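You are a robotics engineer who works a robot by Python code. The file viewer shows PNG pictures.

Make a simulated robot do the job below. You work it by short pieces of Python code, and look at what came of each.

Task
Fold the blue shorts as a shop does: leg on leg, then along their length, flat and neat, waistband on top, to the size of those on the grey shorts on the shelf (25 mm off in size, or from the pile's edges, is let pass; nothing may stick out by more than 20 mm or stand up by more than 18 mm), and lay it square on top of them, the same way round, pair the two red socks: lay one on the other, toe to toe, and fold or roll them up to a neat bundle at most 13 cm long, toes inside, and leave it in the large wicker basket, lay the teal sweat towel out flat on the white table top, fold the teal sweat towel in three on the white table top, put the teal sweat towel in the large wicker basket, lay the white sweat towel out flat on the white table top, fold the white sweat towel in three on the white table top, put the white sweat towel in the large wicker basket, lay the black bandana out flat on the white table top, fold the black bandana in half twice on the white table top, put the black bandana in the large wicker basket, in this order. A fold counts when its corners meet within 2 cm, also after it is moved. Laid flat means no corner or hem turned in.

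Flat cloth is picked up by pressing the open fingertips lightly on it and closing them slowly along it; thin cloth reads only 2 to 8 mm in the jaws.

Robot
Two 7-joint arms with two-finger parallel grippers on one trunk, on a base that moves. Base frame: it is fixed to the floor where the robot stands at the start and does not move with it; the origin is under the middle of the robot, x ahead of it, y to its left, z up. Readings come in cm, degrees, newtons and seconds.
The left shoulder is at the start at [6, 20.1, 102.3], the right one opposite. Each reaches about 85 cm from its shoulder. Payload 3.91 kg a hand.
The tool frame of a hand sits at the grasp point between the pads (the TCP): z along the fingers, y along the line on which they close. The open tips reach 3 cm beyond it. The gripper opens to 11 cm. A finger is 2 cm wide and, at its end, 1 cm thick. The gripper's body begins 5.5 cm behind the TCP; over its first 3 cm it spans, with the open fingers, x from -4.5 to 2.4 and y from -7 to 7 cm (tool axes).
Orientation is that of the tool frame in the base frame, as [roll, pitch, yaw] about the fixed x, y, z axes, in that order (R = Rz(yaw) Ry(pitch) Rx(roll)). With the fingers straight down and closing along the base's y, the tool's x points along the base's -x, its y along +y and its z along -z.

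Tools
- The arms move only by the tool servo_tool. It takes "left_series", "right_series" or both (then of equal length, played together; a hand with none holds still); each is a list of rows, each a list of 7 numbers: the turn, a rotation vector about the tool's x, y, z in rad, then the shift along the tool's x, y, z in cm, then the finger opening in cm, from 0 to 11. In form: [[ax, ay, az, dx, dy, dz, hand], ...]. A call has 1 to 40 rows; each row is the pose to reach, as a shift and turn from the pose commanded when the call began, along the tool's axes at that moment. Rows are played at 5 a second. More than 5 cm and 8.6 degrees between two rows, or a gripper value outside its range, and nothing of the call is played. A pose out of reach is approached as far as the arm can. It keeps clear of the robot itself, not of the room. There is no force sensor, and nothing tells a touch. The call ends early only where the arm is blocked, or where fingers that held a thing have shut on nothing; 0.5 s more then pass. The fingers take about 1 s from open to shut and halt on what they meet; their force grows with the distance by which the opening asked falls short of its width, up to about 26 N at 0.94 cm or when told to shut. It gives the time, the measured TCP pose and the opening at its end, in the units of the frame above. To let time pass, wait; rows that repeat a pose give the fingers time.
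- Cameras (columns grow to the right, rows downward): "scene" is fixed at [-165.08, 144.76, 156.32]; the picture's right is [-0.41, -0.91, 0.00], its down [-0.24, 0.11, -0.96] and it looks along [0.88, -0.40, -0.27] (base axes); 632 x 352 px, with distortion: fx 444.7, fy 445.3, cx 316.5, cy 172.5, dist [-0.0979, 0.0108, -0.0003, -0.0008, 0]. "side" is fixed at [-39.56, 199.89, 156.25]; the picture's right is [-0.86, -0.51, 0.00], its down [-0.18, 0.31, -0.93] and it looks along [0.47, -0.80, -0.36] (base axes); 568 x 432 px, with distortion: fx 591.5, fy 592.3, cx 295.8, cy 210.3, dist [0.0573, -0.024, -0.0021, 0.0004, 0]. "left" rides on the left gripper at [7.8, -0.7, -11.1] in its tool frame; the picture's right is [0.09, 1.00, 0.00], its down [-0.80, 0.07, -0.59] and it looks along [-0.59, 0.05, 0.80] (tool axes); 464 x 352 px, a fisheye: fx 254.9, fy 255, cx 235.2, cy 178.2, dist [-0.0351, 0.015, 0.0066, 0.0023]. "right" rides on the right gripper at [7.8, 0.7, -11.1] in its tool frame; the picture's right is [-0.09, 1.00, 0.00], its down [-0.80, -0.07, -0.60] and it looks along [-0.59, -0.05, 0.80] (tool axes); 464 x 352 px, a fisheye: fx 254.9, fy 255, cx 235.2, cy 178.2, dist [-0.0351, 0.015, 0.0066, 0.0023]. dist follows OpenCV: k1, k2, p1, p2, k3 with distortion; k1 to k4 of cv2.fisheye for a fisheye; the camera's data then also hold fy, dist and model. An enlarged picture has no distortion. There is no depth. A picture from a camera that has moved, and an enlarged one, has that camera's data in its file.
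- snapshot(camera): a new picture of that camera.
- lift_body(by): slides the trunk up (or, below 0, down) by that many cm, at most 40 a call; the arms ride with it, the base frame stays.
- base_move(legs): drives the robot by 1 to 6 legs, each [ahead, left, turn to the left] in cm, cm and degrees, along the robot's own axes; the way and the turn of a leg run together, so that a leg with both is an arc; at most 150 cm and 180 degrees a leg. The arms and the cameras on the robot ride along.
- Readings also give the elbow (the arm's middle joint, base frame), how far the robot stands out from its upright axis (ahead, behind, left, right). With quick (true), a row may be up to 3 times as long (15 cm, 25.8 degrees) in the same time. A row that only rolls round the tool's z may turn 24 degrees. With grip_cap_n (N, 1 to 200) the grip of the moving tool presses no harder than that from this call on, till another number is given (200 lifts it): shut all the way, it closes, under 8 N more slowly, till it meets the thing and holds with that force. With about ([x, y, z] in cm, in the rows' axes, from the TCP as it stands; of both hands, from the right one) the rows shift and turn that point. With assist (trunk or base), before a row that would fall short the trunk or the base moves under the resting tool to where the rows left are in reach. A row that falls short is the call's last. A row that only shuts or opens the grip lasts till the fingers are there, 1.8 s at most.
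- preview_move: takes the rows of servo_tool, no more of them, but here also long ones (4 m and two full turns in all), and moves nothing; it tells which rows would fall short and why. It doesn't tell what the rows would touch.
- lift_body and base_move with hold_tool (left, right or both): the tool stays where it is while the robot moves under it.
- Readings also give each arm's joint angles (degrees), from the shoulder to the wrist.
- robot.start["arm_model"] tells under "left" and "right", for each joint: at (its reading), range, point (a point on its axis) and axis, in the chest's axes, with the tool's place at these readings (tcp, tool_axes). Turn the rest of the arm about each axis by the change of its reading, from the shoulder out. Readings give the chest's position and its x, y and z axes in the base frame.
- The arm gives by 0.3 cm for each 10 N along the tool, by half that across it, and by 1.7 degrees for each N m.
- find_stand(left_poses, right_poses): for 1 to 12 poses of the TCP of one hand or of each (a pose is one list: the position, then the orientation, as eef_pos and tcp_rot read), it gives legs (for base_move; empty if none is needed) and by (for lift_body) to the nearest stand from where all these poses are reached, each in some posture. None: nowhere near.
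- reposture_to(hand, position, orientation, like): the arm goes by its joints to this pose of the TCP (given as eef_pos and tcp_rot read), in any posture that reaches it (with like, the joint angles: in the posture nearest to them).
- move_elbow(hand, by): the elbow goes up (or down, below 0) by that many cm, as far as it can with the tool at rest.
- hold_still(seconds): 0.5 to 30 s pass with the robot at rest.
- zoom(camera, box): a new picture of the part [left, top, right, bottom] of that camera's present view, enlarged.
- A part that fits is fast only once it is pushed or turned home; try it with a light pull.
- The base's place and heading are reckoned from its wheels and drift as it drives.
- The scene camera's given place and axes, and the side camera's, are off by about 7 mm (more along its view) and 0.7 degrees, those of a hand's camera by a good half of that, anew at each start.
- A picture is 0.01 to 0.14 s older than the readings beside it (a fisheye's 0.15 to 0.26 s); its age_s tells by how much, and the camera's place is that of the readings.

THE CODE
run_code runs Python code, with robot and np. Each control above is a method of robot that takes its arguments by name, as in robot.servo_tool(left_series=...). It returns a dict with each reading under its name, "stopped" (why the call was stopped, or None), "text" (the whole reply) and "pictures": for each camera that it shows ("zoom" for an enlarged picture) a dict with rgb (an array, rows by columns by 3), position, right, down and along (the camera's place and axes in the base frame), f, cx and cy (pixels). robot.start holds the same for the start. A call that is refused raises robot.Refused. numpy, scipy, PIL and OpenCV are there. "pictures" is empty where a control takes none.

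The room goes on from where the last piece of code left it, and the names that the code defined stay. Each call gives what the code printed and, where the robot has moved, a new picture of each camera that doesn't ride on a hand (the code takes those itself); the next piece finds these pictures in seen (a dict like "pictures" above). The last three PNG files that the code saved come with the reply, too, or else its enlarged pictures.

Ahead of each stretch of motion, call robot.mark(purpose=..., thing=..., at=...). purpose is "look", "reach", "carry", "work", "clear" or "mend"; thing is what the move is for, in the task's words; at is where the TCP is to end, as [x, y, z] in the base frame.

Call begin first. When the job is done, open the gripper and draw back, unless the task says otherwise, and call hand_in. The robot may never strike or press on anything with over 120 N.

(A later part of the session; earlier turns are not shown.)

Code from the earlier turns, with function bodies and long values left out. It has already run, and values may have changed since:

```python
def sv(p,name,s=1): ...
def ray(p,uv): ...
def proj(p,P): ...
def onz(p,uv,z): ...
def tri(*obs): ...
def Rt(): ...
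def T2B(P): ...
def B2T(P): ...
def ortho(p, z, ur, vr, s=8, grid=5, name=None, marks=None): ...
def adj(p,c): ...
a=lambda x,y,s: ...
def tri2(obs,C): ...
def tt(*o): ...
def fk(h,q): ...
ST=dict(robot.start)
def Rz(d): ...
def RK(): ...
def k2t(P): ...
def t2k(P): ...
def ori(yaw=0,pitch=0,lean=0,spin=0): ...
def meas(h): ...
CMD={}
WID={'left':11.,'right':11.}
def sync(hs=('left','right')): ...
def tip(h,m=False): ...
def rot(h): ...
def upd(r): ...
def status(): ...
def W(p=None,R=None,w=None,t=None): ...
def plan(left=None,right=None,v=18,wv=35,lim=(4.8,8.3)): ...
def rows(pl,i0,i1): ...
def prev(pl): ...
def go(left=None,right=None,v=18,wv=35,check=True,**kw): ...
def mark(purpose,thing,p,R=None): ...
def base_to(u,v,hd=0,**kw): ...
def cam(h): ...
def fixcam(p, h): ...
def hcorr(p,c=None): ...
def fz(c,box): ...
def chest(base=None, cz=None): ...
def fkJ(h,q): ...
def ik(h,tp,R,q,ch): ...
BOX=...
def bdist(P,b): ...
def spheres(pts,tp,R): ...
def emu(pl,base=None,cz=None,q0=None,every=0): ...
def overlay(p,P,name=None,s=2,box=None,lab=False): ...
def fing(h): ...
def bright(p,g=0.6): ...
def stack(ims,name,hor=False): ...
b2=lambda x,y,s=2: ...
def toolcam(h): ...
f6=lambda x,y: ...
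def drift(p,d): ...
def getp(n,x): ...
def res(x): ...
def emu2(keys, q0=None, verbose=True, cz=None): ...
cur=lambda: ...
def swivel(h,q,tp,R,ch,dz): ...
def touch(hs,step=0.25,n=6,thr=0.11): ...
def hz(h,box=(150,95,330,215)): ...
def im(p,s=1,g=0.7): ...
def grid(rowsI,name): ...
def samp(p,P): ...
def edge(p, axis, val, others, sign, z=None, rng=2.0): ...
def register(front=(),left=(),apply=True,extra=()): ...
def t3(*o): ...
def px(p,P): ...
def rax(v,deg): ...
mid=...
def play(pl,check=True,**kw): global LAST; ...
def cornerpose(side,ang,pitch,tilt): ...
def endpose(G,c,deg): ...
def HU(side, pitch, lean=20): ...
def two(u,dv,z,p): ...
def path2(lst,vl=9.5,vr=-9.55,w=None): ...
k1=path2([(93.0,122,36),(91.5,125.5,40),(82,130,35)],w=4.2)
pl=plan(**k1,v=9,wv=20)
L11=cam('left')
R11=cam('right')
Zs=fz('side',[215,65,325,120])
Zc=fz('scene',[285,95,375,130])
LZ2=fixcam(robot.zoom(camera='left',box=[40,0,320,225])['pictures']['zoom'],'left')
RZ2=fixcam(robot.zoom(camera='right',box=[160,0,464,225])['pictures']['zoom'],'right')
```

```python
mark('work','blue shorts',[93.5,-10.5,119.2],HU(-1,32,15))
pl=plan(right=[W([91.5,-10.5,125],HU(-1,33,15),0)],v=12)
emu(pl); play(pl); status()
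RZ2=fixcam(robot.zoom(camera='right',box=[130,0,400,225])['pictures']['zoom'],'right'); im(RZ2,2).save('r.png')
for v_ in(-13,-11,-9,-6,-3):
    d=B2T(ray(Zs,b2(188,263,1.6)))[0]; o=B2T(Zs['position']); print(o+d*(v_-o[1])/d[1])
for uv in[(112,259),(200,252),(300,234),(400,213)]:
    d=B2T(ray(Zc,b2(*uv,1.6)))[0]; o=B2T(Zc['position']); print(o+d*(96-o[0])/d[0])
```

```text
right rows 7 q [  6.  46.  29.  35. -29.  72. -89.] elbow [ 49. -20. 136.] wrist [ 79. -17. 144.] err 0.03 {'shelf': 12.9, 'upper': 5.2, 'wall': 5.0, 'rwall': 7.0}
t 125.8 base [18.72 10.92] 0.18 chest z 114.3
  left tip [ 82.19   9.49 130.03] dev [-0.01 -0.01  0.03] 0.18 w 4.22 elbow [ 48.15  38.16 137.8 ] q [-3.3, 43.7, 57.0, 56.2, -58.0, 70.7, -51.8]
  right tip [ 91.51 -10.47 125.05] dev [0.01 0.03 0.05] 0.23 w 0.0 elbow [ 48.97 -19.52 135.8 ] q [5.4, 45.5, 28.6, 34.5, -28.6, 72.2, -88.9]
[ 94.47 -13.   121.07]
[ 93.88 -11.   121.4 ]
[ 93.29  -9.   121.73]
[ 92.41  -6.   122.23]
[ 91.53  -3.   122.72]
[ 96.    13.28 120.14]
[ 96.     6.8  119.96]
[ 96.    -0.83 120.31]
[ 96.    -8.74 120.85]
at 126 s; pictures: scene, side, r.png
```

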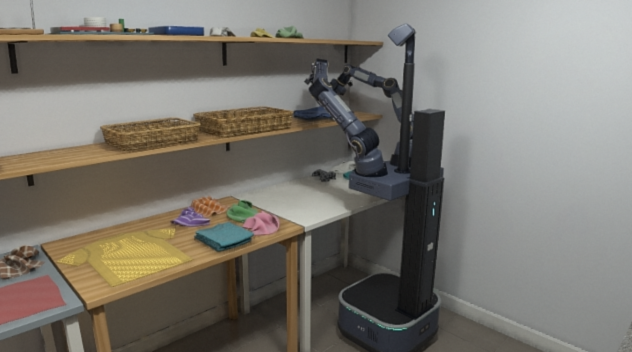

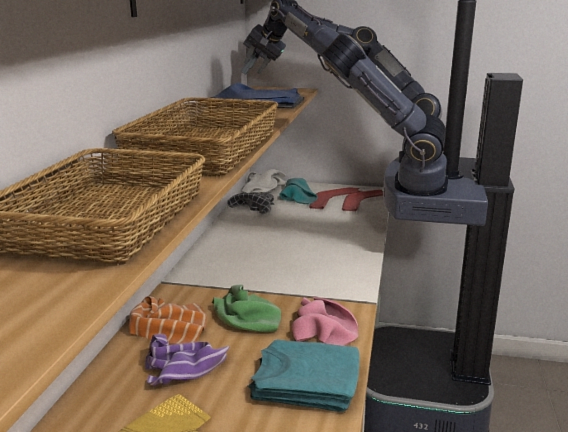

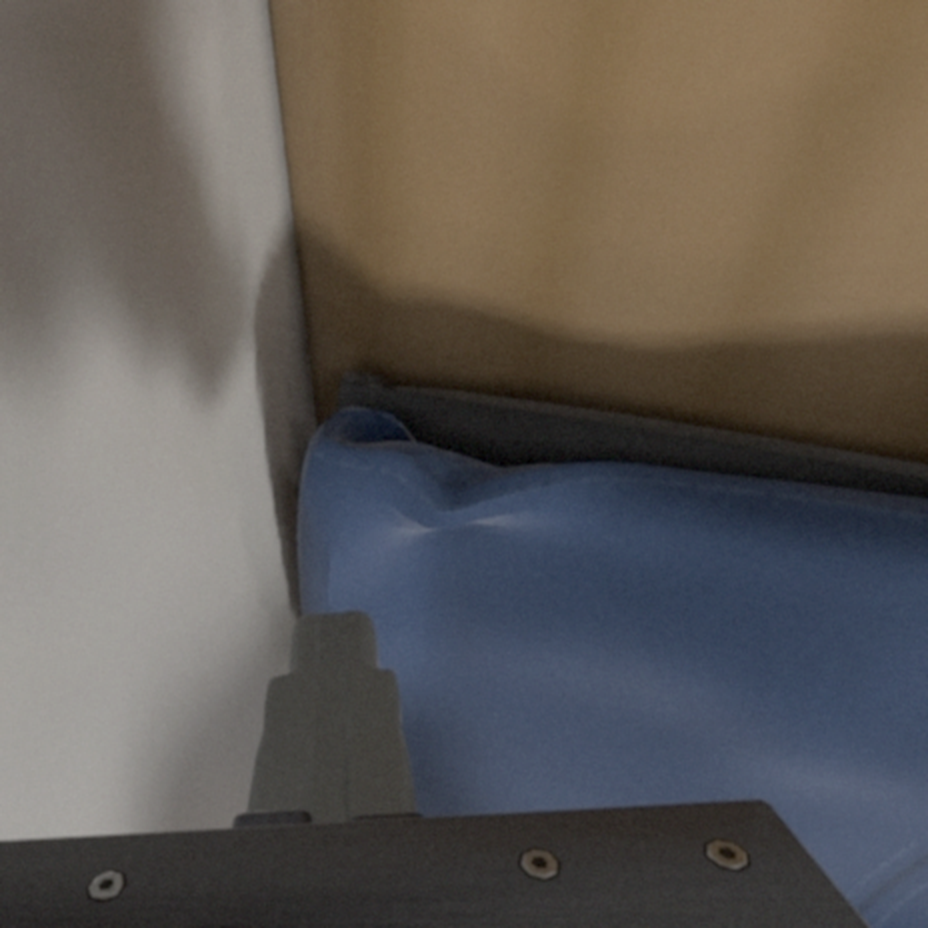

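```python
pl=plan(right=[W([94.6,-10.8,122.3]),W([94.8,-10.8,119.1],t=1.0),W(t=0.8)],v=8)
emu(pl); play(pl); status()
A=im(fixcam(robot.zoom(camera='right',box=[150,40,340,200])['pictures']['zoom'],'right'),1.2)
go(right=[W([94,-10.8,122.5],t=0.5),W([91.5,-10.5,125])],v=8)
B=im(fixcam(robot.zoom(camera='right',box=[150,40,340,200])['pictures']['zoom'],'right'),1.2)
stack([A,B],'o1.png',hor=True)
Zs=fz('side',[215,65,325,120]); sv(Zs,'o2.png',1.6)
```

```text
right rows 14 q [  7.  53.  28.  32. -29.  67. -91.] elbow [ 52. -19. 132.] wrist [ 82. -17. 138.] err 0.02 {'shelf': 7.0, 'upper': 9.4, 'wall': 1.7, 'rwall': 11.1}
t 128.7 base [18.72 10.92] 0.18 chest z 114.3
  left tip [ 82.18   9.49 130.03] dev [-0.02 -0.01  0.03] 0.18 w 4.22 elbow [ 48.15  38.16 137.8 ] q [-3.3, 43.7, 56.9, 56.2, -58.0, 70.7, -51.8]
  right tip [ 94.84 -10.79 119.2 ] dev [0.04 0.01 0.1 ] 0.16 w 0.0 elbow [ 51.64 -19.22 132.6 ] q [6.6, 52.5, 27.8, 31.6, -28.6, 67.5, -91.4]
at 131 s; pictures: scene, side, o1.png, o2.png
```

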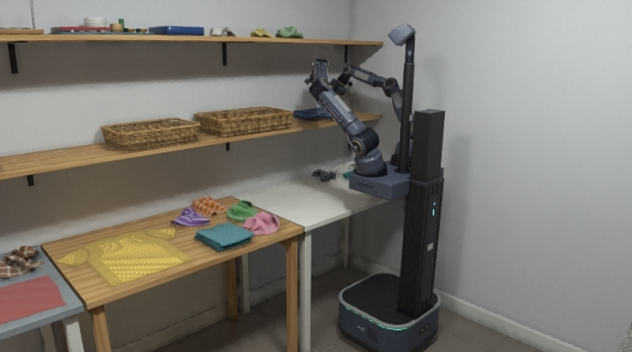

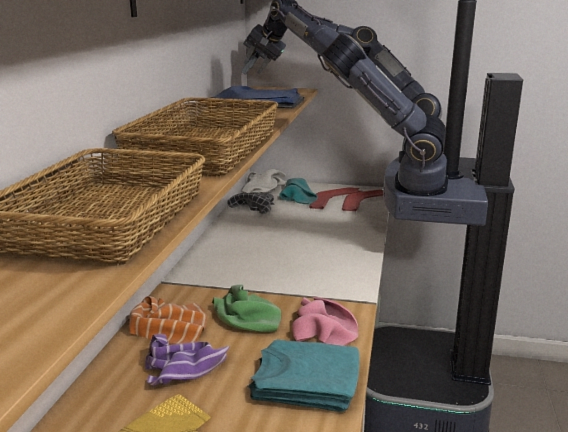

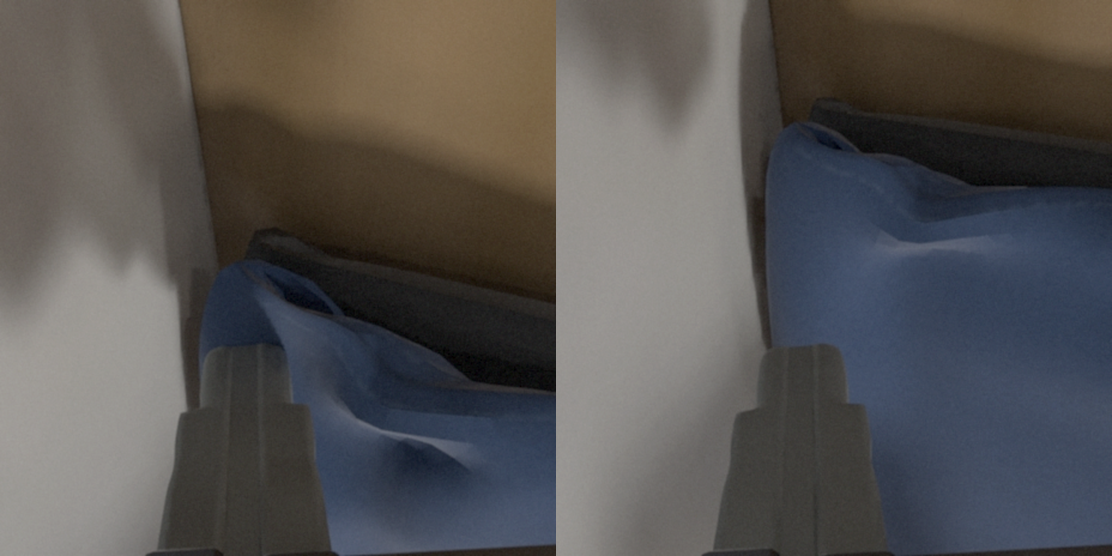

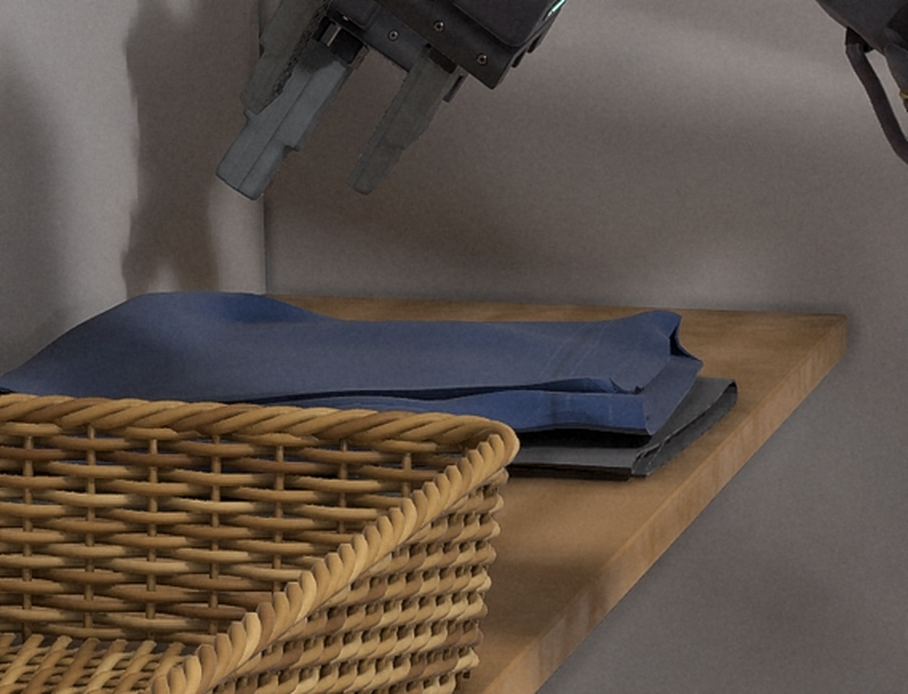

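```python
for uv,u_ in[((150,293),94.5),((80,328),94.5),((20,372),94.5),((240,292),91)]:
    d=B2T(ray(Zs,b2(*uv,1.6)))[0]; o=B2T(Zs['position']); print(o+d*(u_-o[0])/d[0])
PL=HU(1,38,18); PR=HU(-1,35,15)
def pat(p,up=122.6): return [W([p[0]-.3,p[1],up],t=0.5),W(p,t=0.7),W(t=0.5),W([p[0]-.3,p[1],up],t=0.5)]
Lw=[W([92,10.5,124.5],PL,0)]+pat([95.0,10.5,119.15])+pat([95.0,3.2,119.15])
Rw=[W([93,-5,124],PR,0)]+pat([95.0,-4.2,119.1])+pat([91.3,-10.6,119.1])
pl=plan(left=Lw,right=Rw,v=14); emu(pl)
mark('work','blue shorts',[95,3.2,119.2],PL)
play(pl); status()
Zs=fz('side',[215,65,325,120]); sv(Zs,'o2.png',1.6)
stack([im(cam('left'),1.5),im(cam('right'),1.5)],'o1.png',hor=True)
```

```text
[ 94.5   -7.06 120.69]
[ 94.5    3.2  120.89]
[ 94.5   11.38 120.5 ]
[ 91.    -9.16 120.51]
left rows 29 q [-24.  72.  51.   8. -65.  71. -72.] elbow [ 55.  22. 129.] wrist [ 81.  10. 140.] err 0.03 {'shelf': 6.1, 'upper': 5.6, 'wall': 2.4, 'basket': 6.5}
right rows 29 q [  9.  42.  28.  47. -27.  62. -88.] elbow [ 47. -21. 137.] wrist [ 78. -17. 141.] err 0.04 {'shelf': 6.6, 'upper': 9.0, 'wall': 1.9, 'rwall': 8.3}
arm-arm 11.8
t 137.7 base [18.73 10.93] 0.18 chest z 114.41
  left tip [ 94.81   3.12 122.72] dev [ 0.11 -0.08  0.12] 0.15 w 0.0 elbow [ 54.19  21.63 128.4 ] q [-25.0, 73.0, 53.8, 5.0, -68.3, 71.5, -73.3]
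  right tip [ 90.94 -10.6  122.59] dev [-0.06 -0.   -0.01] 0.3 w 0.0 elbow [ 47.13 -21.61 136.8 ] q [10.0, 41.7, 30.0, 47.0, -28.6, 62.5, -87.2]
at 138 s; pictures: scene, side, o2.png, o1.png
```

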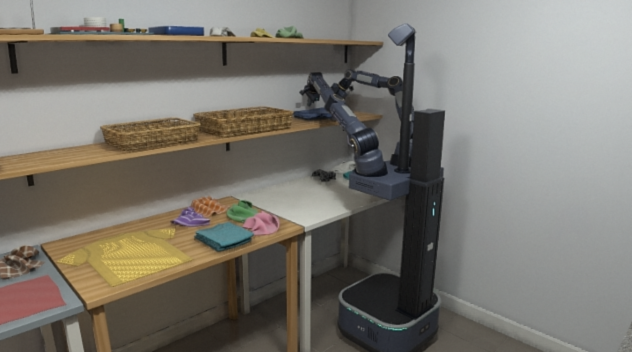

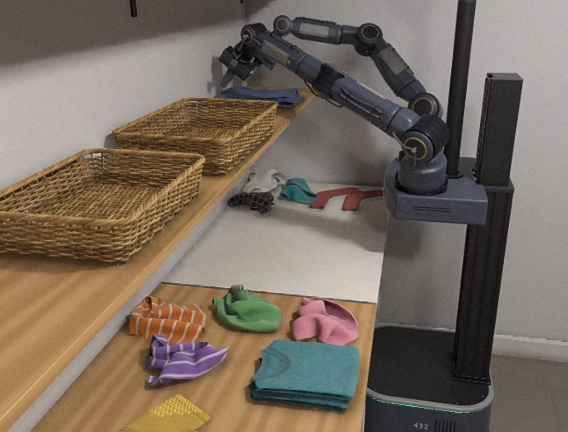

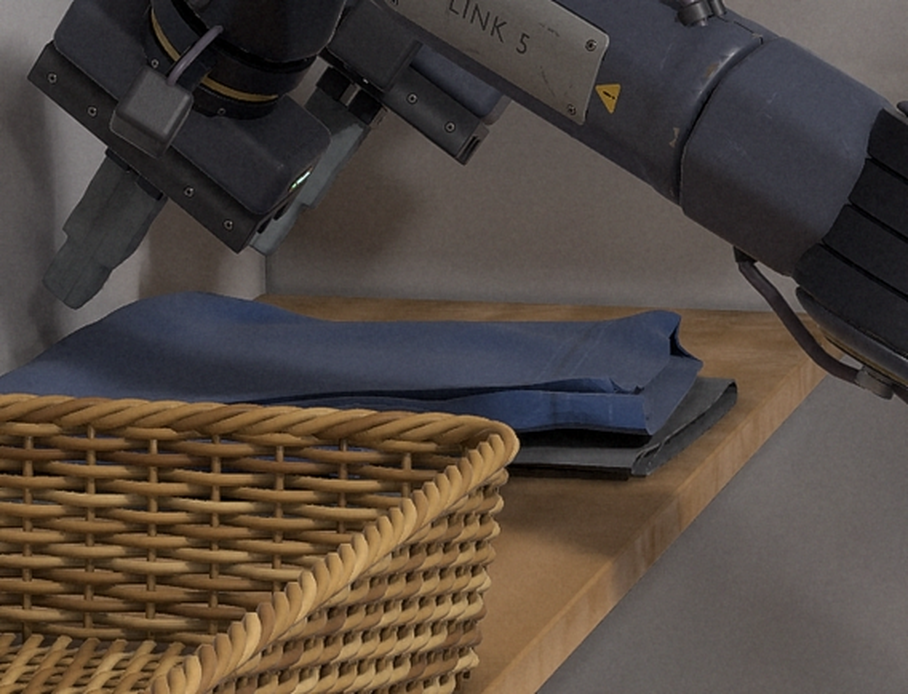

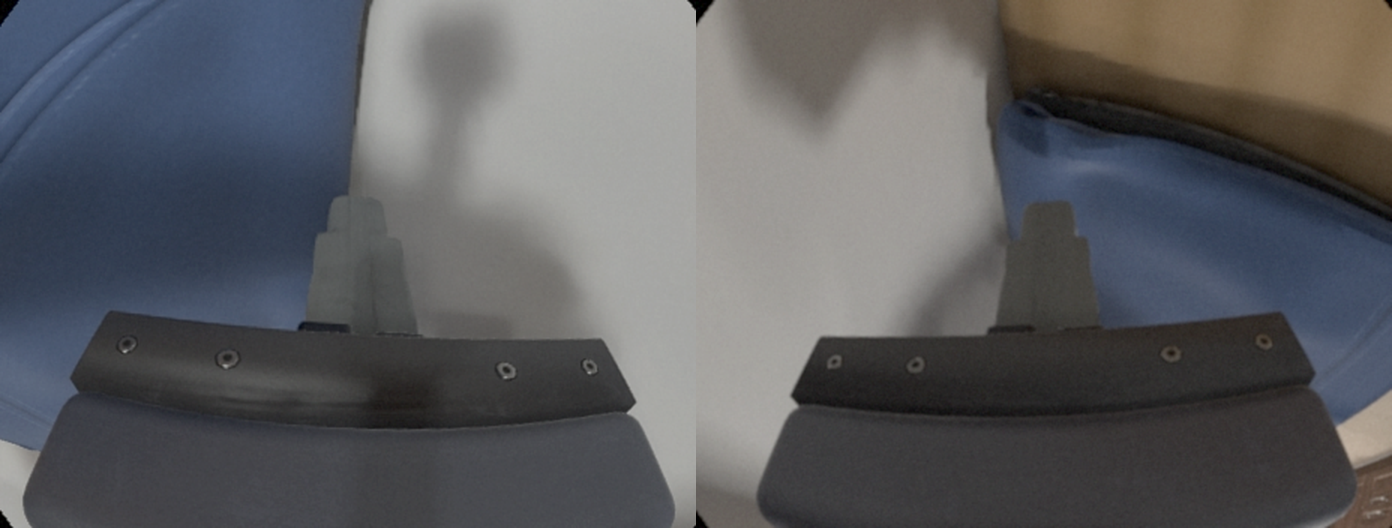

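```python
SL=ori(0,20,0,0); SR=ori(-59,25,0,0)
mark('clear','blue shorts',[70,6,128],HU(1,35))
pl=plan(left=[W([91,4,125.5],HU(1,40,15),2),W([70,6,127],mid(HU(1,35),SL,.5),4)],right=[W([88,-10.6,125.5],HU(-1,35,12),2),W([69,-14,127],ori(40,25,0,0),4)],v=20,wv=45)
emu(pl); play(pl)
mark('reach','red socks',[62.5,-7,77],SL)
base_to(0,8,0); status()
Zs=fz('side',[215,65,325,120]); Zc=fz('scene',[285,95,375,130]); stack([im(Zs,1.4,1),im(Zc,1.3,1)],'o2.png')
upd(robot.lift_body(by=-12)); sync()
pl=plan(left=[W([54,-1,98],SL,4),W([58,-5,88],SL)],right=[W([48,-20,100],ori(-15,22,0,0),4),W([46,-25,88],SR)],v=20,wv=45)
emu(pl); play(pl); status()
L12=cam('left'); R12=cam('right')
stack([im(L12,1.5),im(R12,1.5)],'o1.png',hor=True)
```

```text
left rows 11 q [-13.  34.  51.  77. -60.  78.  17.] elbow [ 44.  36. 142.] wrist [ 58.   9. 147.] err 0.03 {'shelf': 10.3, 'upper': 7.5, 'wall': 3.7, 'basket': 11.7}
right rows 11 q [ 17.   9.  23.  77.  -9.  76. -37.] elbow [ 30. -22. 145.] wrist [ 61. -20. 148.] err 0.05 {'shelf': 11.0, 'upper': 5.2, 'wall': 6.6, 'rwall': 7.9}
arm-arm 9.7
t 142.3 base [0.44 7.96] 0.08 chest z 114.45
  left tip [ 51.32   2.93 127.06] dev [0. 0. 0.] 0.0 w 3.88 elbow [ 24.45  33.18 142.5 ] q [-14.8, 33.7, 48.2, 76.4, -58.7, 76.9, 16.1]
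  right tip [ 50.2  -16.95 127.03] dev [0. 0. 0.] 0.0 w 4.04 elbow [ 11.33 -24.98 145.4 ] q [16.0, 8.8, 21.4, 77.7, -8.2, 75.2, -37.6]
left rows 14 q [-23.  67.  30.  64. -65.  65.  67.] elbow [ 35.  21. 119.] wrist [ 50.  -5. 110.] err 0.05 {'shelf': 11.8}
right rows 14 q [  3.  24.   0. 114. -65.  45. 103.] elbow [ 20. -24. 131.] wrist [ 41. -16. 109.] err 0.02 {'rwall': 5.4}
arm-arm 3.7
t 148.1 base [0.43 7.95] 0.08 chest z 102.38
  left tip [58.01 -5.   87.92] dev [ 0.01  0.   -0.08] 0.31 w 3.88 elbow [ 34.87  21.   119.  ] q [-23.4, 67.1, 29.3, 64.1, -64.0, 64.7, 67.4]
  right tip [ 46.05 -25.04  87.93] dev [ 0.05 -0.04 -0.07] 0.13 w 4.04 elbow [ 19.65 -23.26 131.4 ] q [1.9, 23.3, -0.9, 114.3, -64.1, 44.8, 102.6]
at 148 s; pictures: scene, side, o2.png, o1.png
```

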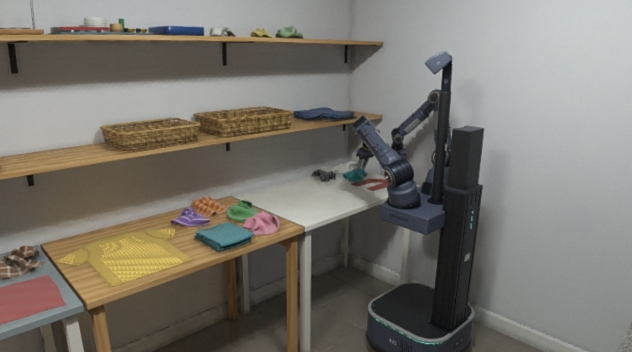

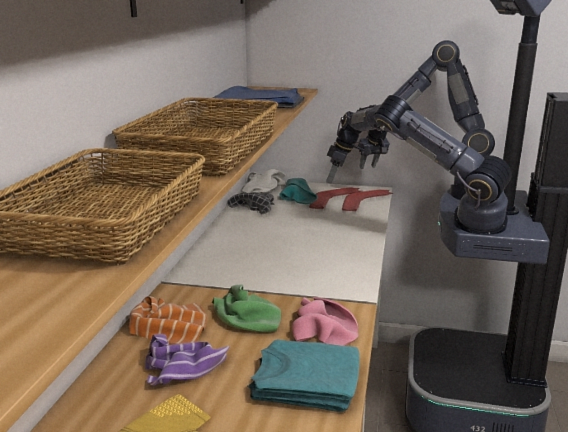

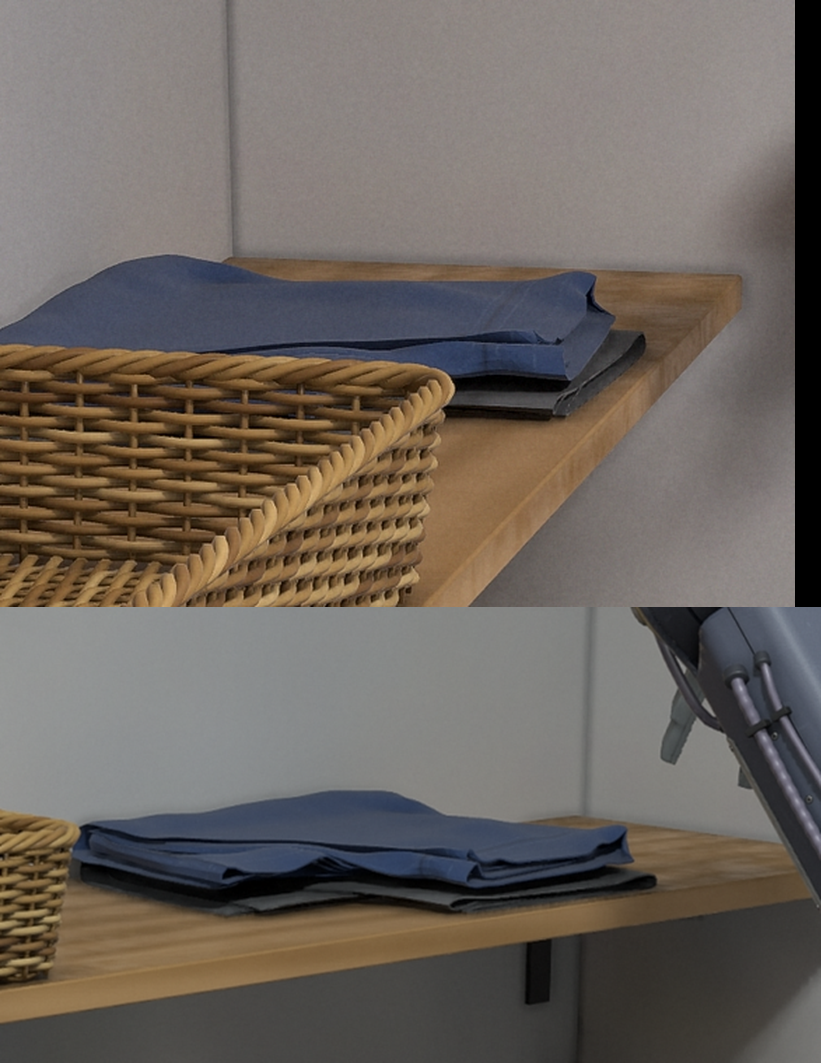

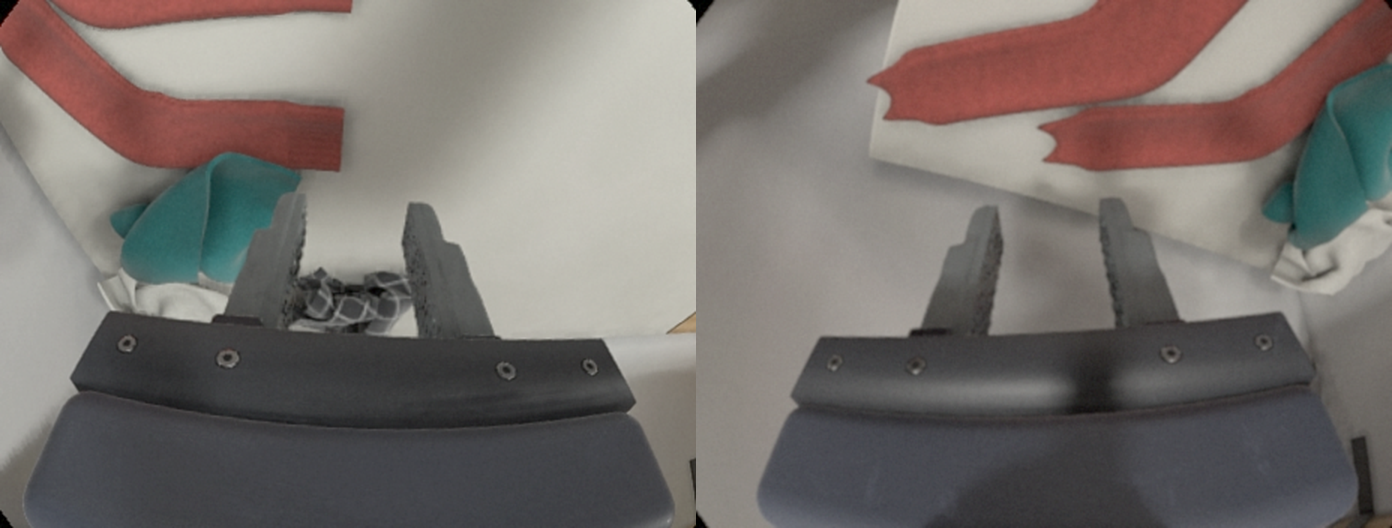

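```python
print('peak',t3((Zs,b2(168,254,1.4)),(Zc,b2(360,183,1.3))))
print('flat right edge',t3((Zs,b2(400,281,1.4)),(Zc,b2(510,215,1.3))))
print('waist top',t3((Zs,b2(595,274,1.4)),(Zc,b2(627,219,1.3))))
print('hem hump',B2T(onz(Zc,b2(322,248,1.3),119)))
print(edge(R12,0,35.9,[-20,-24,-33],1).T, edge(R12,1,-35.5,[38,42,46,50],1,rng=2.5).T)
stack([ortho(bright(L12),76.5,(32,74),(-38,2),s=16,grid=2),ortho(bright(R12),76.5,(32,74),(-38,2),s=16,grid=2)],'o1.png',hor=True)
```

```text
peak (array([ 93.31,  -9.55, 120.39]), [0.05, 0.05])
flat right edge (array([ 82.03, -12.82, 118.93]), [0.02, 0.02])
waist top (array([ 72.03, -13.49, 119.56]), [0.07, 0.07])
hem hump [[ 78.94   8.49 119.  ]]
[[-33.  ]
 [ 36.15]
 [  4.79]] [[ 38.    42.    46.    50.  ]
 [-37.2  -37.15 -37.1  -37.05]
 [  3.71   3.86   3.54   3.62]]
at 148 s; pictures: o1.png
```

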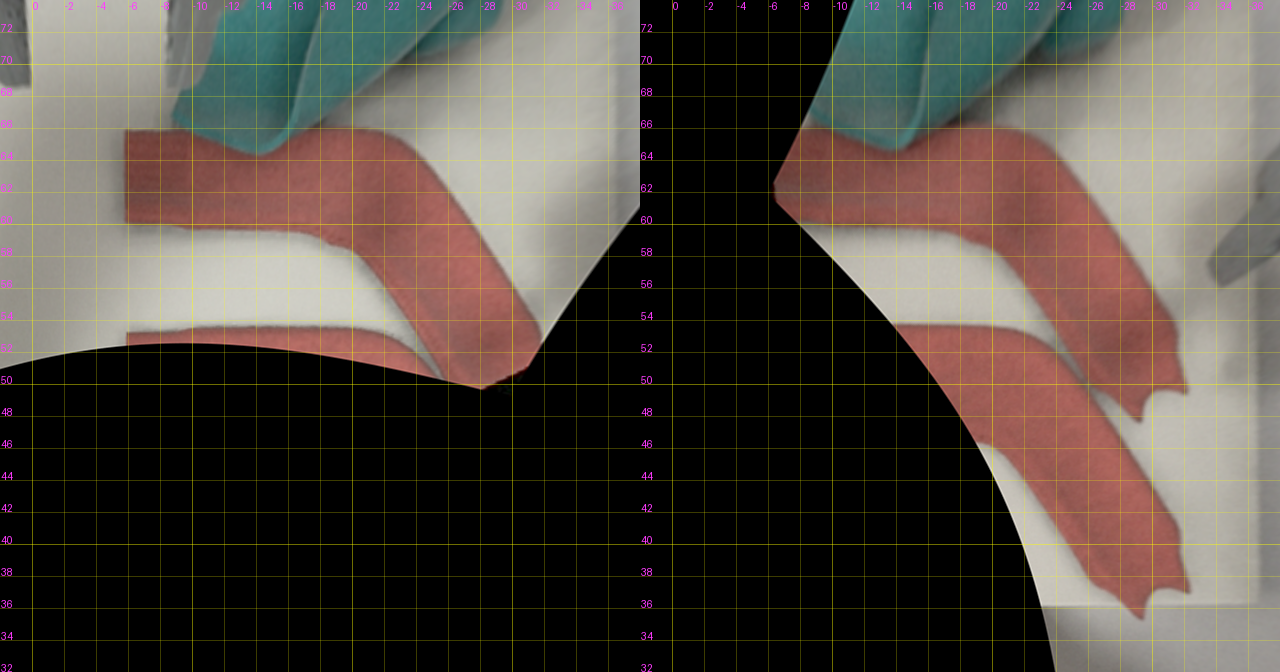

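```python
dF=np.array([0.84,0.543,0]); cC=np.array([0,1.,0])
def tiltc(G,c,deg): return rax(np.cross([0,0,1],c),deg)@G   # lowers the finger on the +c side
SR=ori(-57,25,0,0)
SL1=tiltc(SL,cC,3); SR1=tiltc(SR,-dF,3)
pl=plan(left=[W([62.7,-7.2,80],SL1,4),W([62.9,-7.2,76.9],t=0.6)],right=[W([50.3,-29.8,80],SR1,5),W([50.5,-30.1,76.95],t=0.6)],v=12)
emu(pl); play(pl)
touch(['left','right'],step=0.22,n=4,thr=0.1); status()
stack([im(hz('left',(110,50,370,220)),1.1),im(hz('right',(110,50,370,220)),1.1)],'o1.png',hor=True)
```

```text
left rows 10 q [-21.  84.  27.  49. -66.  56.  63.] elbow [ 38.  18. 110.] wrist [55. -6. 99.] err 0.04 {'shelf': 10.2, 'table': 8.4}
right rows 10 q [  9.  41.  -9. 106. -80.  27. 113.] elbow [ 28. -24. 125.] wrist [ 44. -22.  98.] err 0.03 {'table': 8.1, 'rwall': 4.3}
arm-arm 4.1
left cmd z 76.68 dev [ 0.08 -0.04 -0.13]
right cmd z 76.73 dev [ 0.08 -0.02 -0.05]
left cmd z 76.46 dev [ 0.04  0.01 -0.  ]
right cmd z 76.51 dev [ 0.1  -0.02  0.04]
t 151.4 base [0.43 7.95] 0.08 chest z 102.45
  left tip [62.94 -7.19 76.46] dev [ 0.04  0.01 -0.  ] 0.29 w 3.88 elbow [ 37.57  17.66 109.9 ] q [-21.5, 84.1, 27.3, 48.9, -67.2, 55.5, 63.4]
  right tip [ 50.6  -30.12  76.55] dev [ 0.1  -0.02  0.04] 0.2 w 4.84 elbow [ 28.37 -24.47 124.9 ] q [9.7, 41.7, -8.5, 105.6, -81.8, 26.9, 114.0]
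at 151 s; pictures: scene, side, o1.png
```

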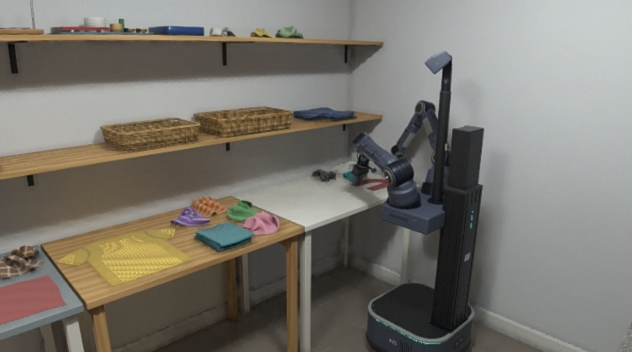

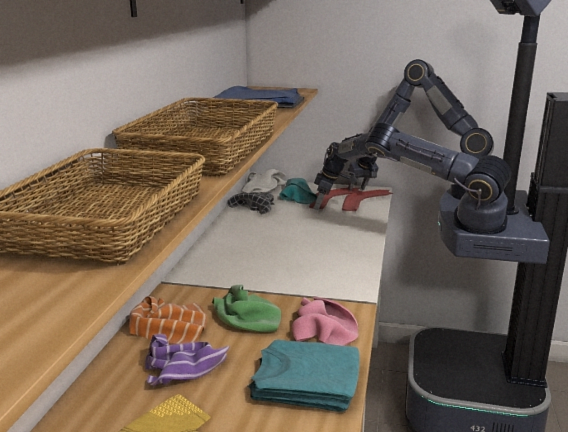

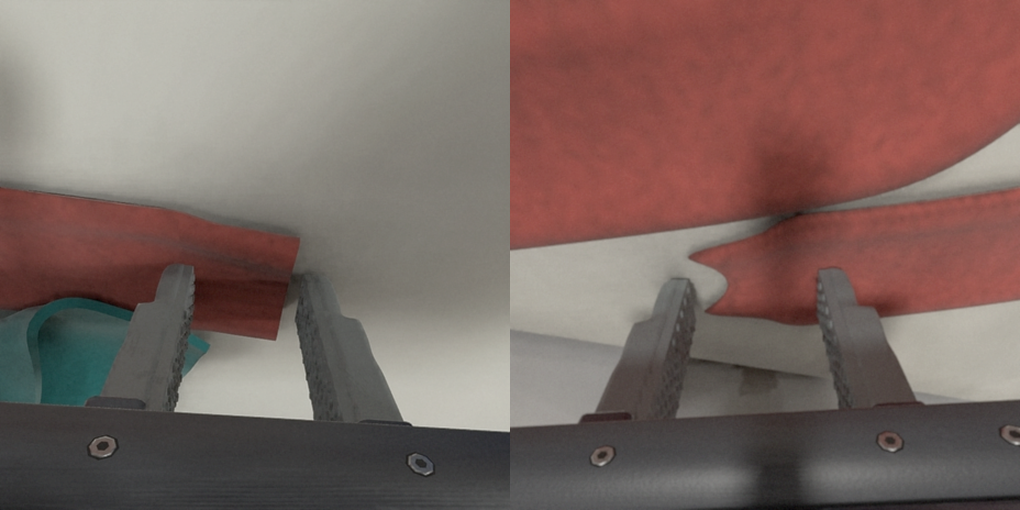

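```python
def scoop(h,c,G2,dz=-0.12,wend=0.6,t=1.2,frac=1.0):
    p=tip(h); w=WID[h]
    return [W(p-0.25*c*frac+[0,0,dz],mid(rot(h),G2,.2),w-0.6,t=0.3),W(p-(w-wend)/2*c*frac+[0,0,dz+0.08],G2,wend*0.6,t=t),W(w=0,t=0.4)]
mark('reach','red socks',tip('left')-1.7*cC,SL)
go(left=scoop('left',cC,tiltc(SL,cC,8)),right=scoop('right',-dF,tiltc(SR,-dF,8))); status()
pL,pR=tip('left'),tip('right')
A=[im(hz('left',(110,50,370,220)),1.0),im(hz('right',(110,50,370,220)),1.0)]
if ST['left_width']>0.12 and ST['right_width']>0.12:
    mark('carry','red socks',pL+[-12.35,0,1],SL)
    go(left=[W(pL+[-1.5,0,2.5],SL),W(pL+[-5,0,7.5])],right=[W(pR+[-1.5,0,2.5],SR),W(pR+[-5,0,7.5])],v=10); status()
grid([A,[im(cam('left')),im(cam('right'))]],'o1.png')
sv(fz('side',[290,150,400,225]),'o2.png',1.5)
```

```text
t 154.6 base [0.43 7.95] 0.08 chest z 102.44
  left tip [62.93 -8.95 76.46] dev [ 0.03 -0.05  0.04] 0.15 w 0.32 elbow [ 37.77  17.9  109.5 ] q [-20.8, 84.6, 28.8, 48.7, -66.1, 52.1, 63.6]
  right tip [ 52.47 -28.9   76.54] dev [0.13 0.   0.07] 0.37 w 0.3 elbow [ 28.66 -24.26 124.7 ] q [9.2, 42.2, -9.0, 105.0, -85.9, 22.2, 120.2]
t 156.6 base [0.43 7.95] 0.08 chest z 102.54
  left tip [57.9  -8.93 83.8 ] dev [ 0.   -0.03 -0.12] 0.18 w 0.32 elbow [ 35.5   17.25 115.7 ] q [-26.6, 75.2, 28.7, 57.3, -65.8, 63.6, 69.1]
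  right tip [ 47.42 -28.9   83.88] dev [ 0.07  0.   -0.09] 0.23 w 0.3 elbow [ 22.55 -24.34 129.6 ] q [7.4, 29.0, -4.3, 111.6, -69.7, 36.6, 101.3]
at 157 s; pictures: scene, side, o1.png, o2.png
```

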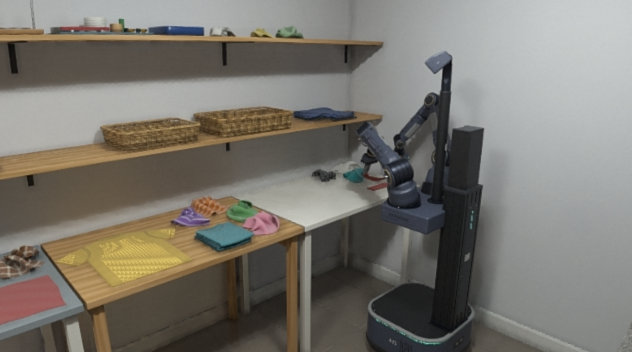

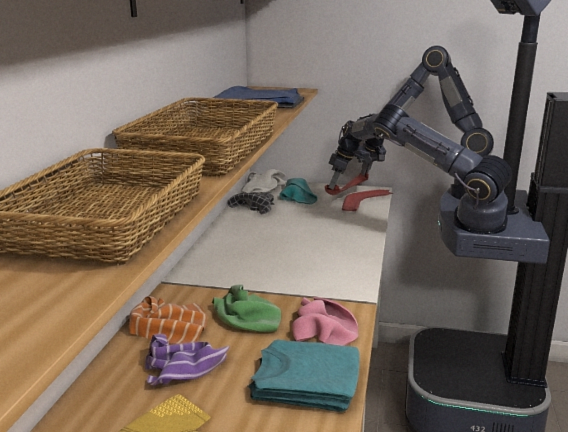

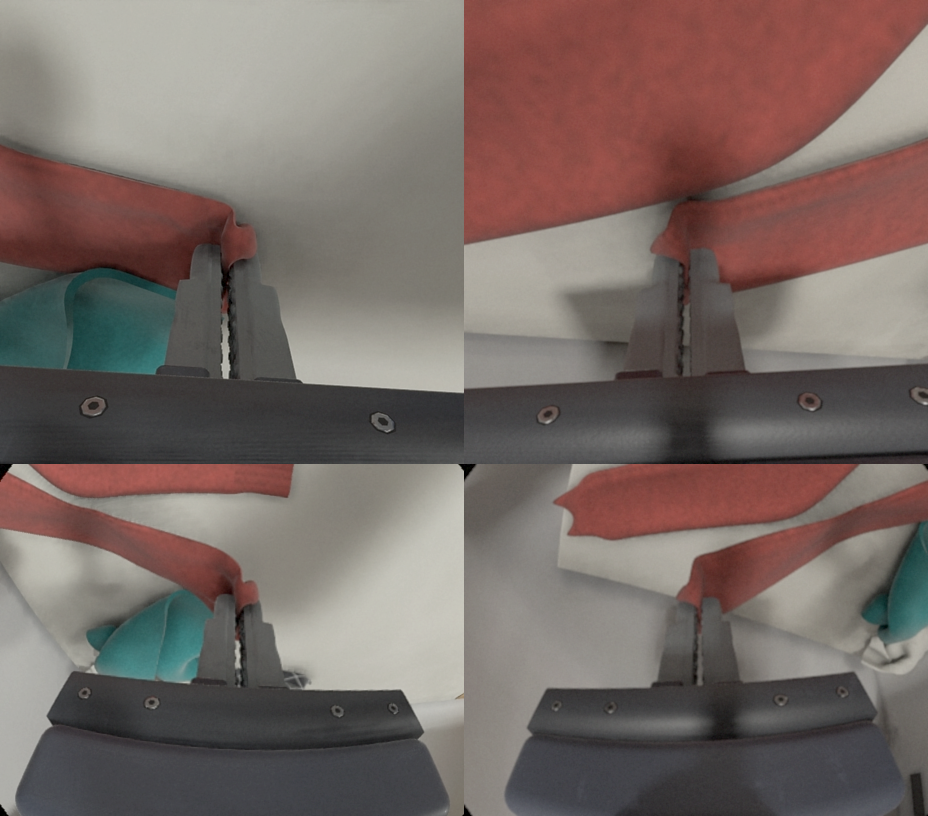

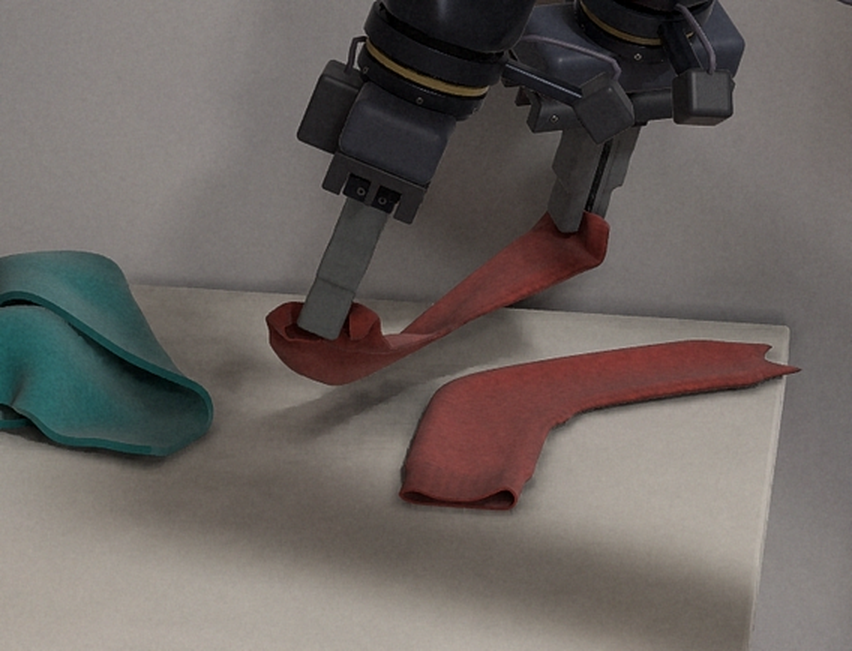

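```python
SL2=tiltc(SL,cC,22); SR2=tiltc(SR,-dF,15)
pl=plan(left=[W(pL+[-9.3,0,8]),W(pL+[-11.2,0.1,4]),W(pL+[-12.35,0.3,1.3],SL2)],right=[W(pR+[-9.3,0,8]),W(pR+[-11.2,0,4]),W(pR+[-12.6,-0.15,1.3],SR2)],v=8,wv=25)
emu(pl); play(pl); status()
L13=cam('left'); R13=cam('right')
stack([im(L13,1.5),im(R13,1.5)],'o1.png',hor=True)
sv(fz('side',[315,160,405,225]),'o2.png',1.5)
```

```text
left rows 12 q [-18.  68.  23.  90. -84.  28. 103.] elbow [ 36.  23. 118.] wrist [43. -0. 98.] err 0.04 {'shelf': 13.6, 'table': 7.0}
right rows 12 q [  28.   29.    1.  133. -143.   26.  168.] elbow [ 21. -30. 128.] wrist [ 30. -24.  98.] err 0.04 {'table': 8.5, 'rwall': 0.7}
arm-arm 3.1
t 159.5 base [0.43 7.95] 0.08 chest z 102.5
  left tip [50.57 -8.61 77.57] dev [ 0.02 -0.01 -0.15] 0.21 w 0.31 elbow [ 35.91  22.96 118.  ] q [-18.8, 67.7, 22.8, 89.8, -83.6, 27.5, 102.3]
  right tip [ 39.84 -29.02  77.67] dev [ 0.1   0.03 -0.1 ] 0.41 w 0.3 elbow [ 20.4  -30.16 127.5 ] q [30.5, 29.0, 3.7, 132.3, -140.0, 26.5, 164.8]
at 159 s; pictures: scene, side, o1.png, o2.png
```

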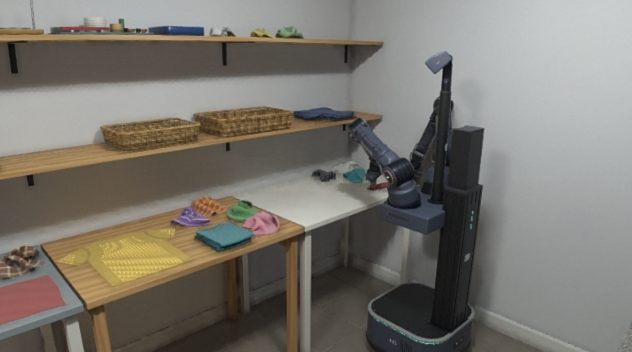

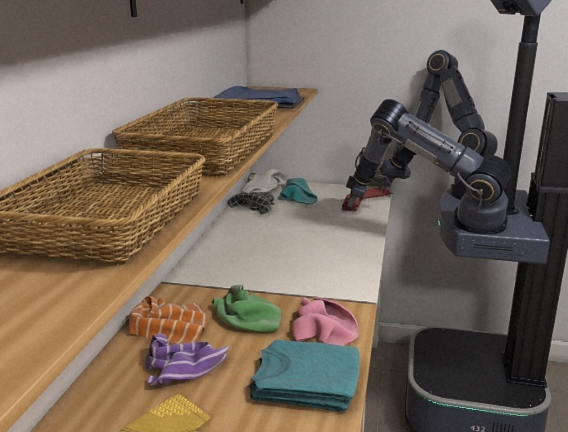

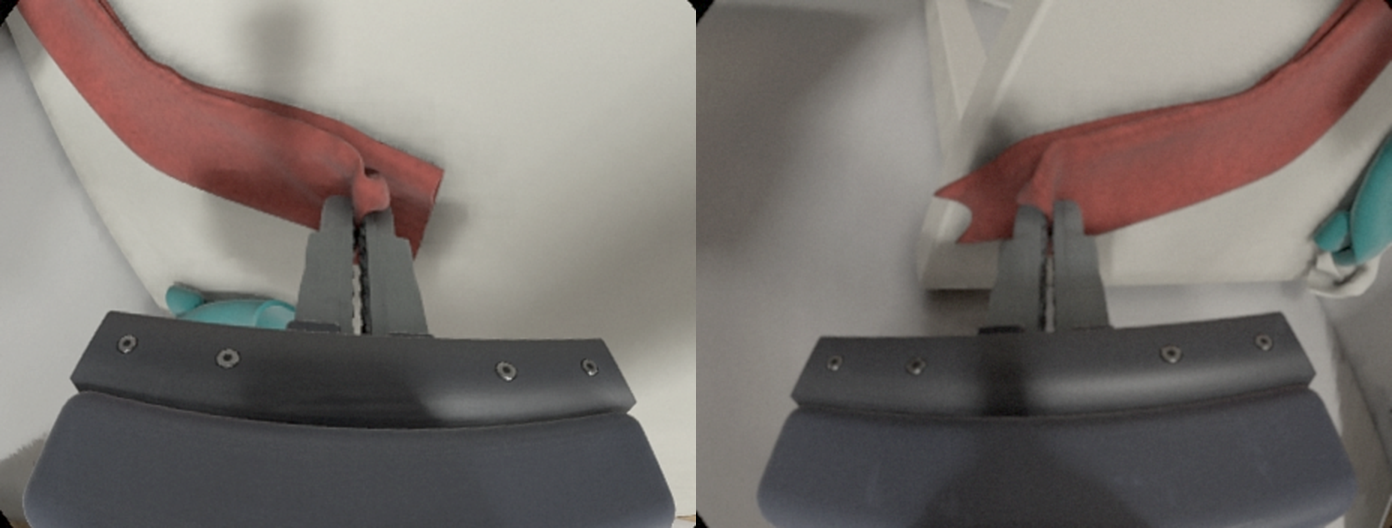

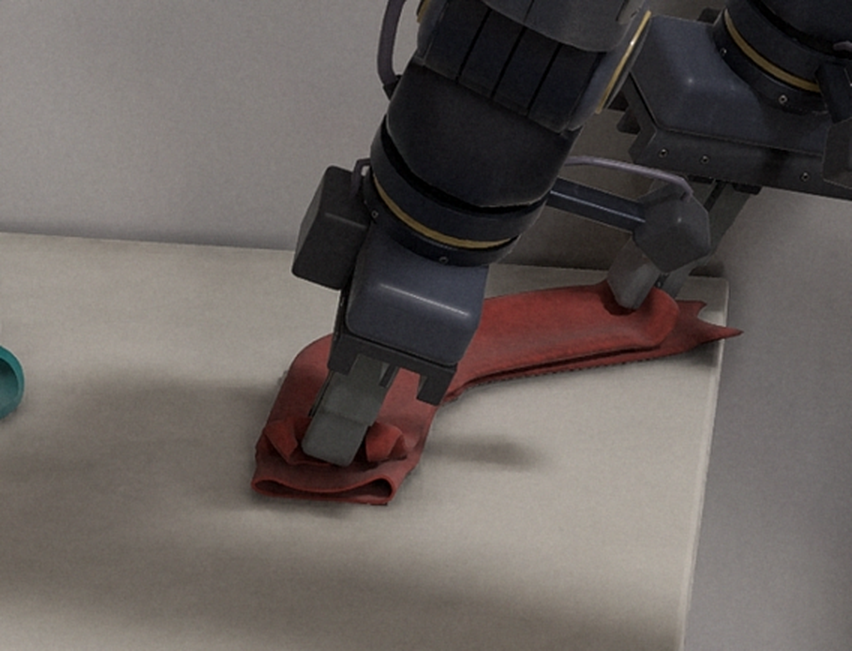

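```python
def emu(pl,base=None,cz=None,q0=None,every=0,guard=1.5):
    ch=chest(base,cz); out={}; S={}; worst=99
    for h,(pk,Rk,ww) in pl.items():
        q=np.array(ST[h+'_joint angles'] if q0 is None else q0[h],float); mn={k:99 for k in BOX}; me=0; S[h]=[]
        for i in range(len(pk)):
            R=RK()@Rk[i]; tp=k2t(pk[i]+3*Rk[i][:,2]); q,e,pts=ik(h,tp,R,q,ch); me=max(me,e)
            s=spheres(pts,tp,R); S[h].append(s)
            for k,b in BOX.items(): mn[k]=min(mn[k],round(float((bdist(s[:,:3],b)-s[:,3]).min()),1))
            if every and i%every==0: print('  ',i,tp,q.round(0),pts[3].round(0),round(e,1))
        print(h,'rows',len(pk),'q',q.round(0),'elbow',pts[3].round(0),'wrist',pts[5].round(0),'err',round(me,2),{k:v for k,v in mn.items() if v<8}); out[h]=q
        worst=min(worst,*mn.values())
    for h in CMD:
        if h not in S and base is None:
            R=rot(h); q,e,pts=ik(h,tip(h),R,ST[h+'_joint angles'],ch); S[h]=[spheres(pts,tip(h),R)]*len(next(iter(S.values())))
    if len(S)==2:
        aa=min((np.linalg.norm(a_[:,None,:3]-b_[None,:,:3],axis=2)-a_[:,None,3]-b_[None,:,3]).min() for a_,b_ in zip(S['left'],S['right'])); print('arm-arm',round(aa,1)); worst=min(worst,aa+0.5)
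    if guard is not None and worst<guard: raise RuntimeError('clearance %.1f'%worst)
    return out
pL2,pR2=tip('left'),tip('right')
pl=plan(left=[W(pL2+[-0.3,0,0],t=0.2),W(pL2+[-0.3,1.6,0],w=4,t=0.8),W(pL2+[-0.3,2.8,3.5],t=0.6),W([48,2,88],SL,t=0.8)],
        right=[W(pR2+[0,0,0],t=0.2),W(pR2+[-0.9,-0.6,0.1],mid(SR2,SR,.3),w=4,t=0.8),W(pR2+[-1,-0.4,3.5],SR,t=0.6),W([40,-27,86],t=0.8)],v=15,wv=30)
emu(pl,guard=0.4)
mark('clear','red socks',[40,-27,86],SR)
play(pl); status()
L13=cam('left'); R13=cam('right')
stack([im(L13,1.5),im(R13,1.5)],'o1.png',hor=True)
sv(fz('side',[315,160,405,225]),'o2.png',1.5)
stack([ortho(bright(L13),77,(30,62),(-38,2),s=16,grid=2),ortho(bright(R13),77,(30,62),(-38,2),s=16,grid=2)],'o3.png',hor=True)
```

```text
left rows 14 q [-19.  50.  28.  97. -66.  55.  83.] elbow [ 31.  27. 126.] wrist [ 40.   2. 110.] err 0.05 {'table': 7.0}
right rows 14 q [  3.  18.  -6. 127. -74.  37. 109.] elbow [ 17. -24. 132.] wrist [ 35. -19. 107.] err 0.05 {'rwall': 0.0}
arm-arm 10.5
Traceback (most recent call last):
  File "code66", line 23, in <module>
    emu(pl,guard=0.4)
    ~~~^^^^^^^^^^^^^^
  File "code66", line 18, in emu
    if guard is not None and worst<guard: raise RuntimeError('clearance %.1f'%worst)
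                                          ^^^^^^^^^^^^^^^^^^^^^^^^^^^^^^^^^^^^^^^^^^
RuntimeError: clearance 0.0
at 159 s; pictures: none, as the robot has not moved
```

```python
mark('clear','red socks',[40,-27,86],SR)
upd(robot.move_elbow(hand='right',by=2)); status()
pl=plan(left=[W(pL2+[-0.3,0,0],t=0.2),W(pL2+[-0.3,1.6,0],w=4,t=0.8),W(pL2+[-0.3,2.8,3.5],t=0.6),W([48,2,88],SL,t=0.8)],
        right=[W(pR2+[0,0,0],t=0.2),W(pR2+[-0.9,-0.6,0.1],mid(SR2,SR,.3),w=4,t=0.8),W(pR2+[-1,-0.4,3.5],SR,t=0.6),W([40,-27,86],t=0.8)],v=15,wv=30)
emu(pl)
play(pl); status()
L13=cam('left'); R13=cam('right')
stack([im(L13,1.5),im(R13,1.5)],'o1.png',hor=True)
sv(fz('side',[315,160,405,225]),'o2.png',1.5)
stack([ortho(bright(L13),77,(30,62),(-38,2),s=16,grid=2),ortho(bright(R13),77,(30,62),(-38,2),s=16,grid=2)],'o3.png',hor=True)
```

```text
t 160.2 base [0.43 7.95] 0.08 chest z 102.4
  left tip [50.57 -8.61 77.55] dev [ 0.02 -0.01 -0.17] 0.21 w 0.31 elbow [ 35.91  22.96 117.9 ] q [-18.8, 67.7, 22.9, 89.8, -83.4, 27.7, 102.2]
  right tip [ 39.87 -29.05  77.69] dev [ 0.12  0.01 -0.08] 0.36 w 0.3 elbow [ 21.05 -28.69 128.  ] q [24.3, 28.7, -3.3, 132.3, -143.9, 24.4, 170.3]
left rows 14 q [-19.  50.  28.  97. -66.  55.  83.] elbow [ 31.  27. 126.] wrist [ 40.   2. 110.] err 0.05 {'table': 7.0}
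right rows 14 q [ -9.  19. -20. 127. -70.  33. 106.] elbow [ 17. -22. 133.] wrist [ 35. -19. 107.] err 0.03 {'rwall': 1.5}
arm-arm 10.5
t 163.5 base [0.43 7.95] 0.08 chest z 102.49
  left tip [48.01  1.98 87.89] dev [ 0.01 -0.02 -0.11] 0.24 w 4.02 elbow [ 30.78  27.53 125.8 ] q [-19.1, 50.1, 28.0, 97.1, -66.2, 55.1, 82.8]
  right tip [ 40.09 -26.98  85.92] dev [ 0.09  0.02 -0.08] 0.22 w 4.03 elbow [ 16.75 -23.9  132.5 ] q [4.0, 18.0, -5.5, 126.6, -74.2, 36.6, 108.5]
at 163 s; pictures: scene, side, o1.png, o2.png, o3.png
```

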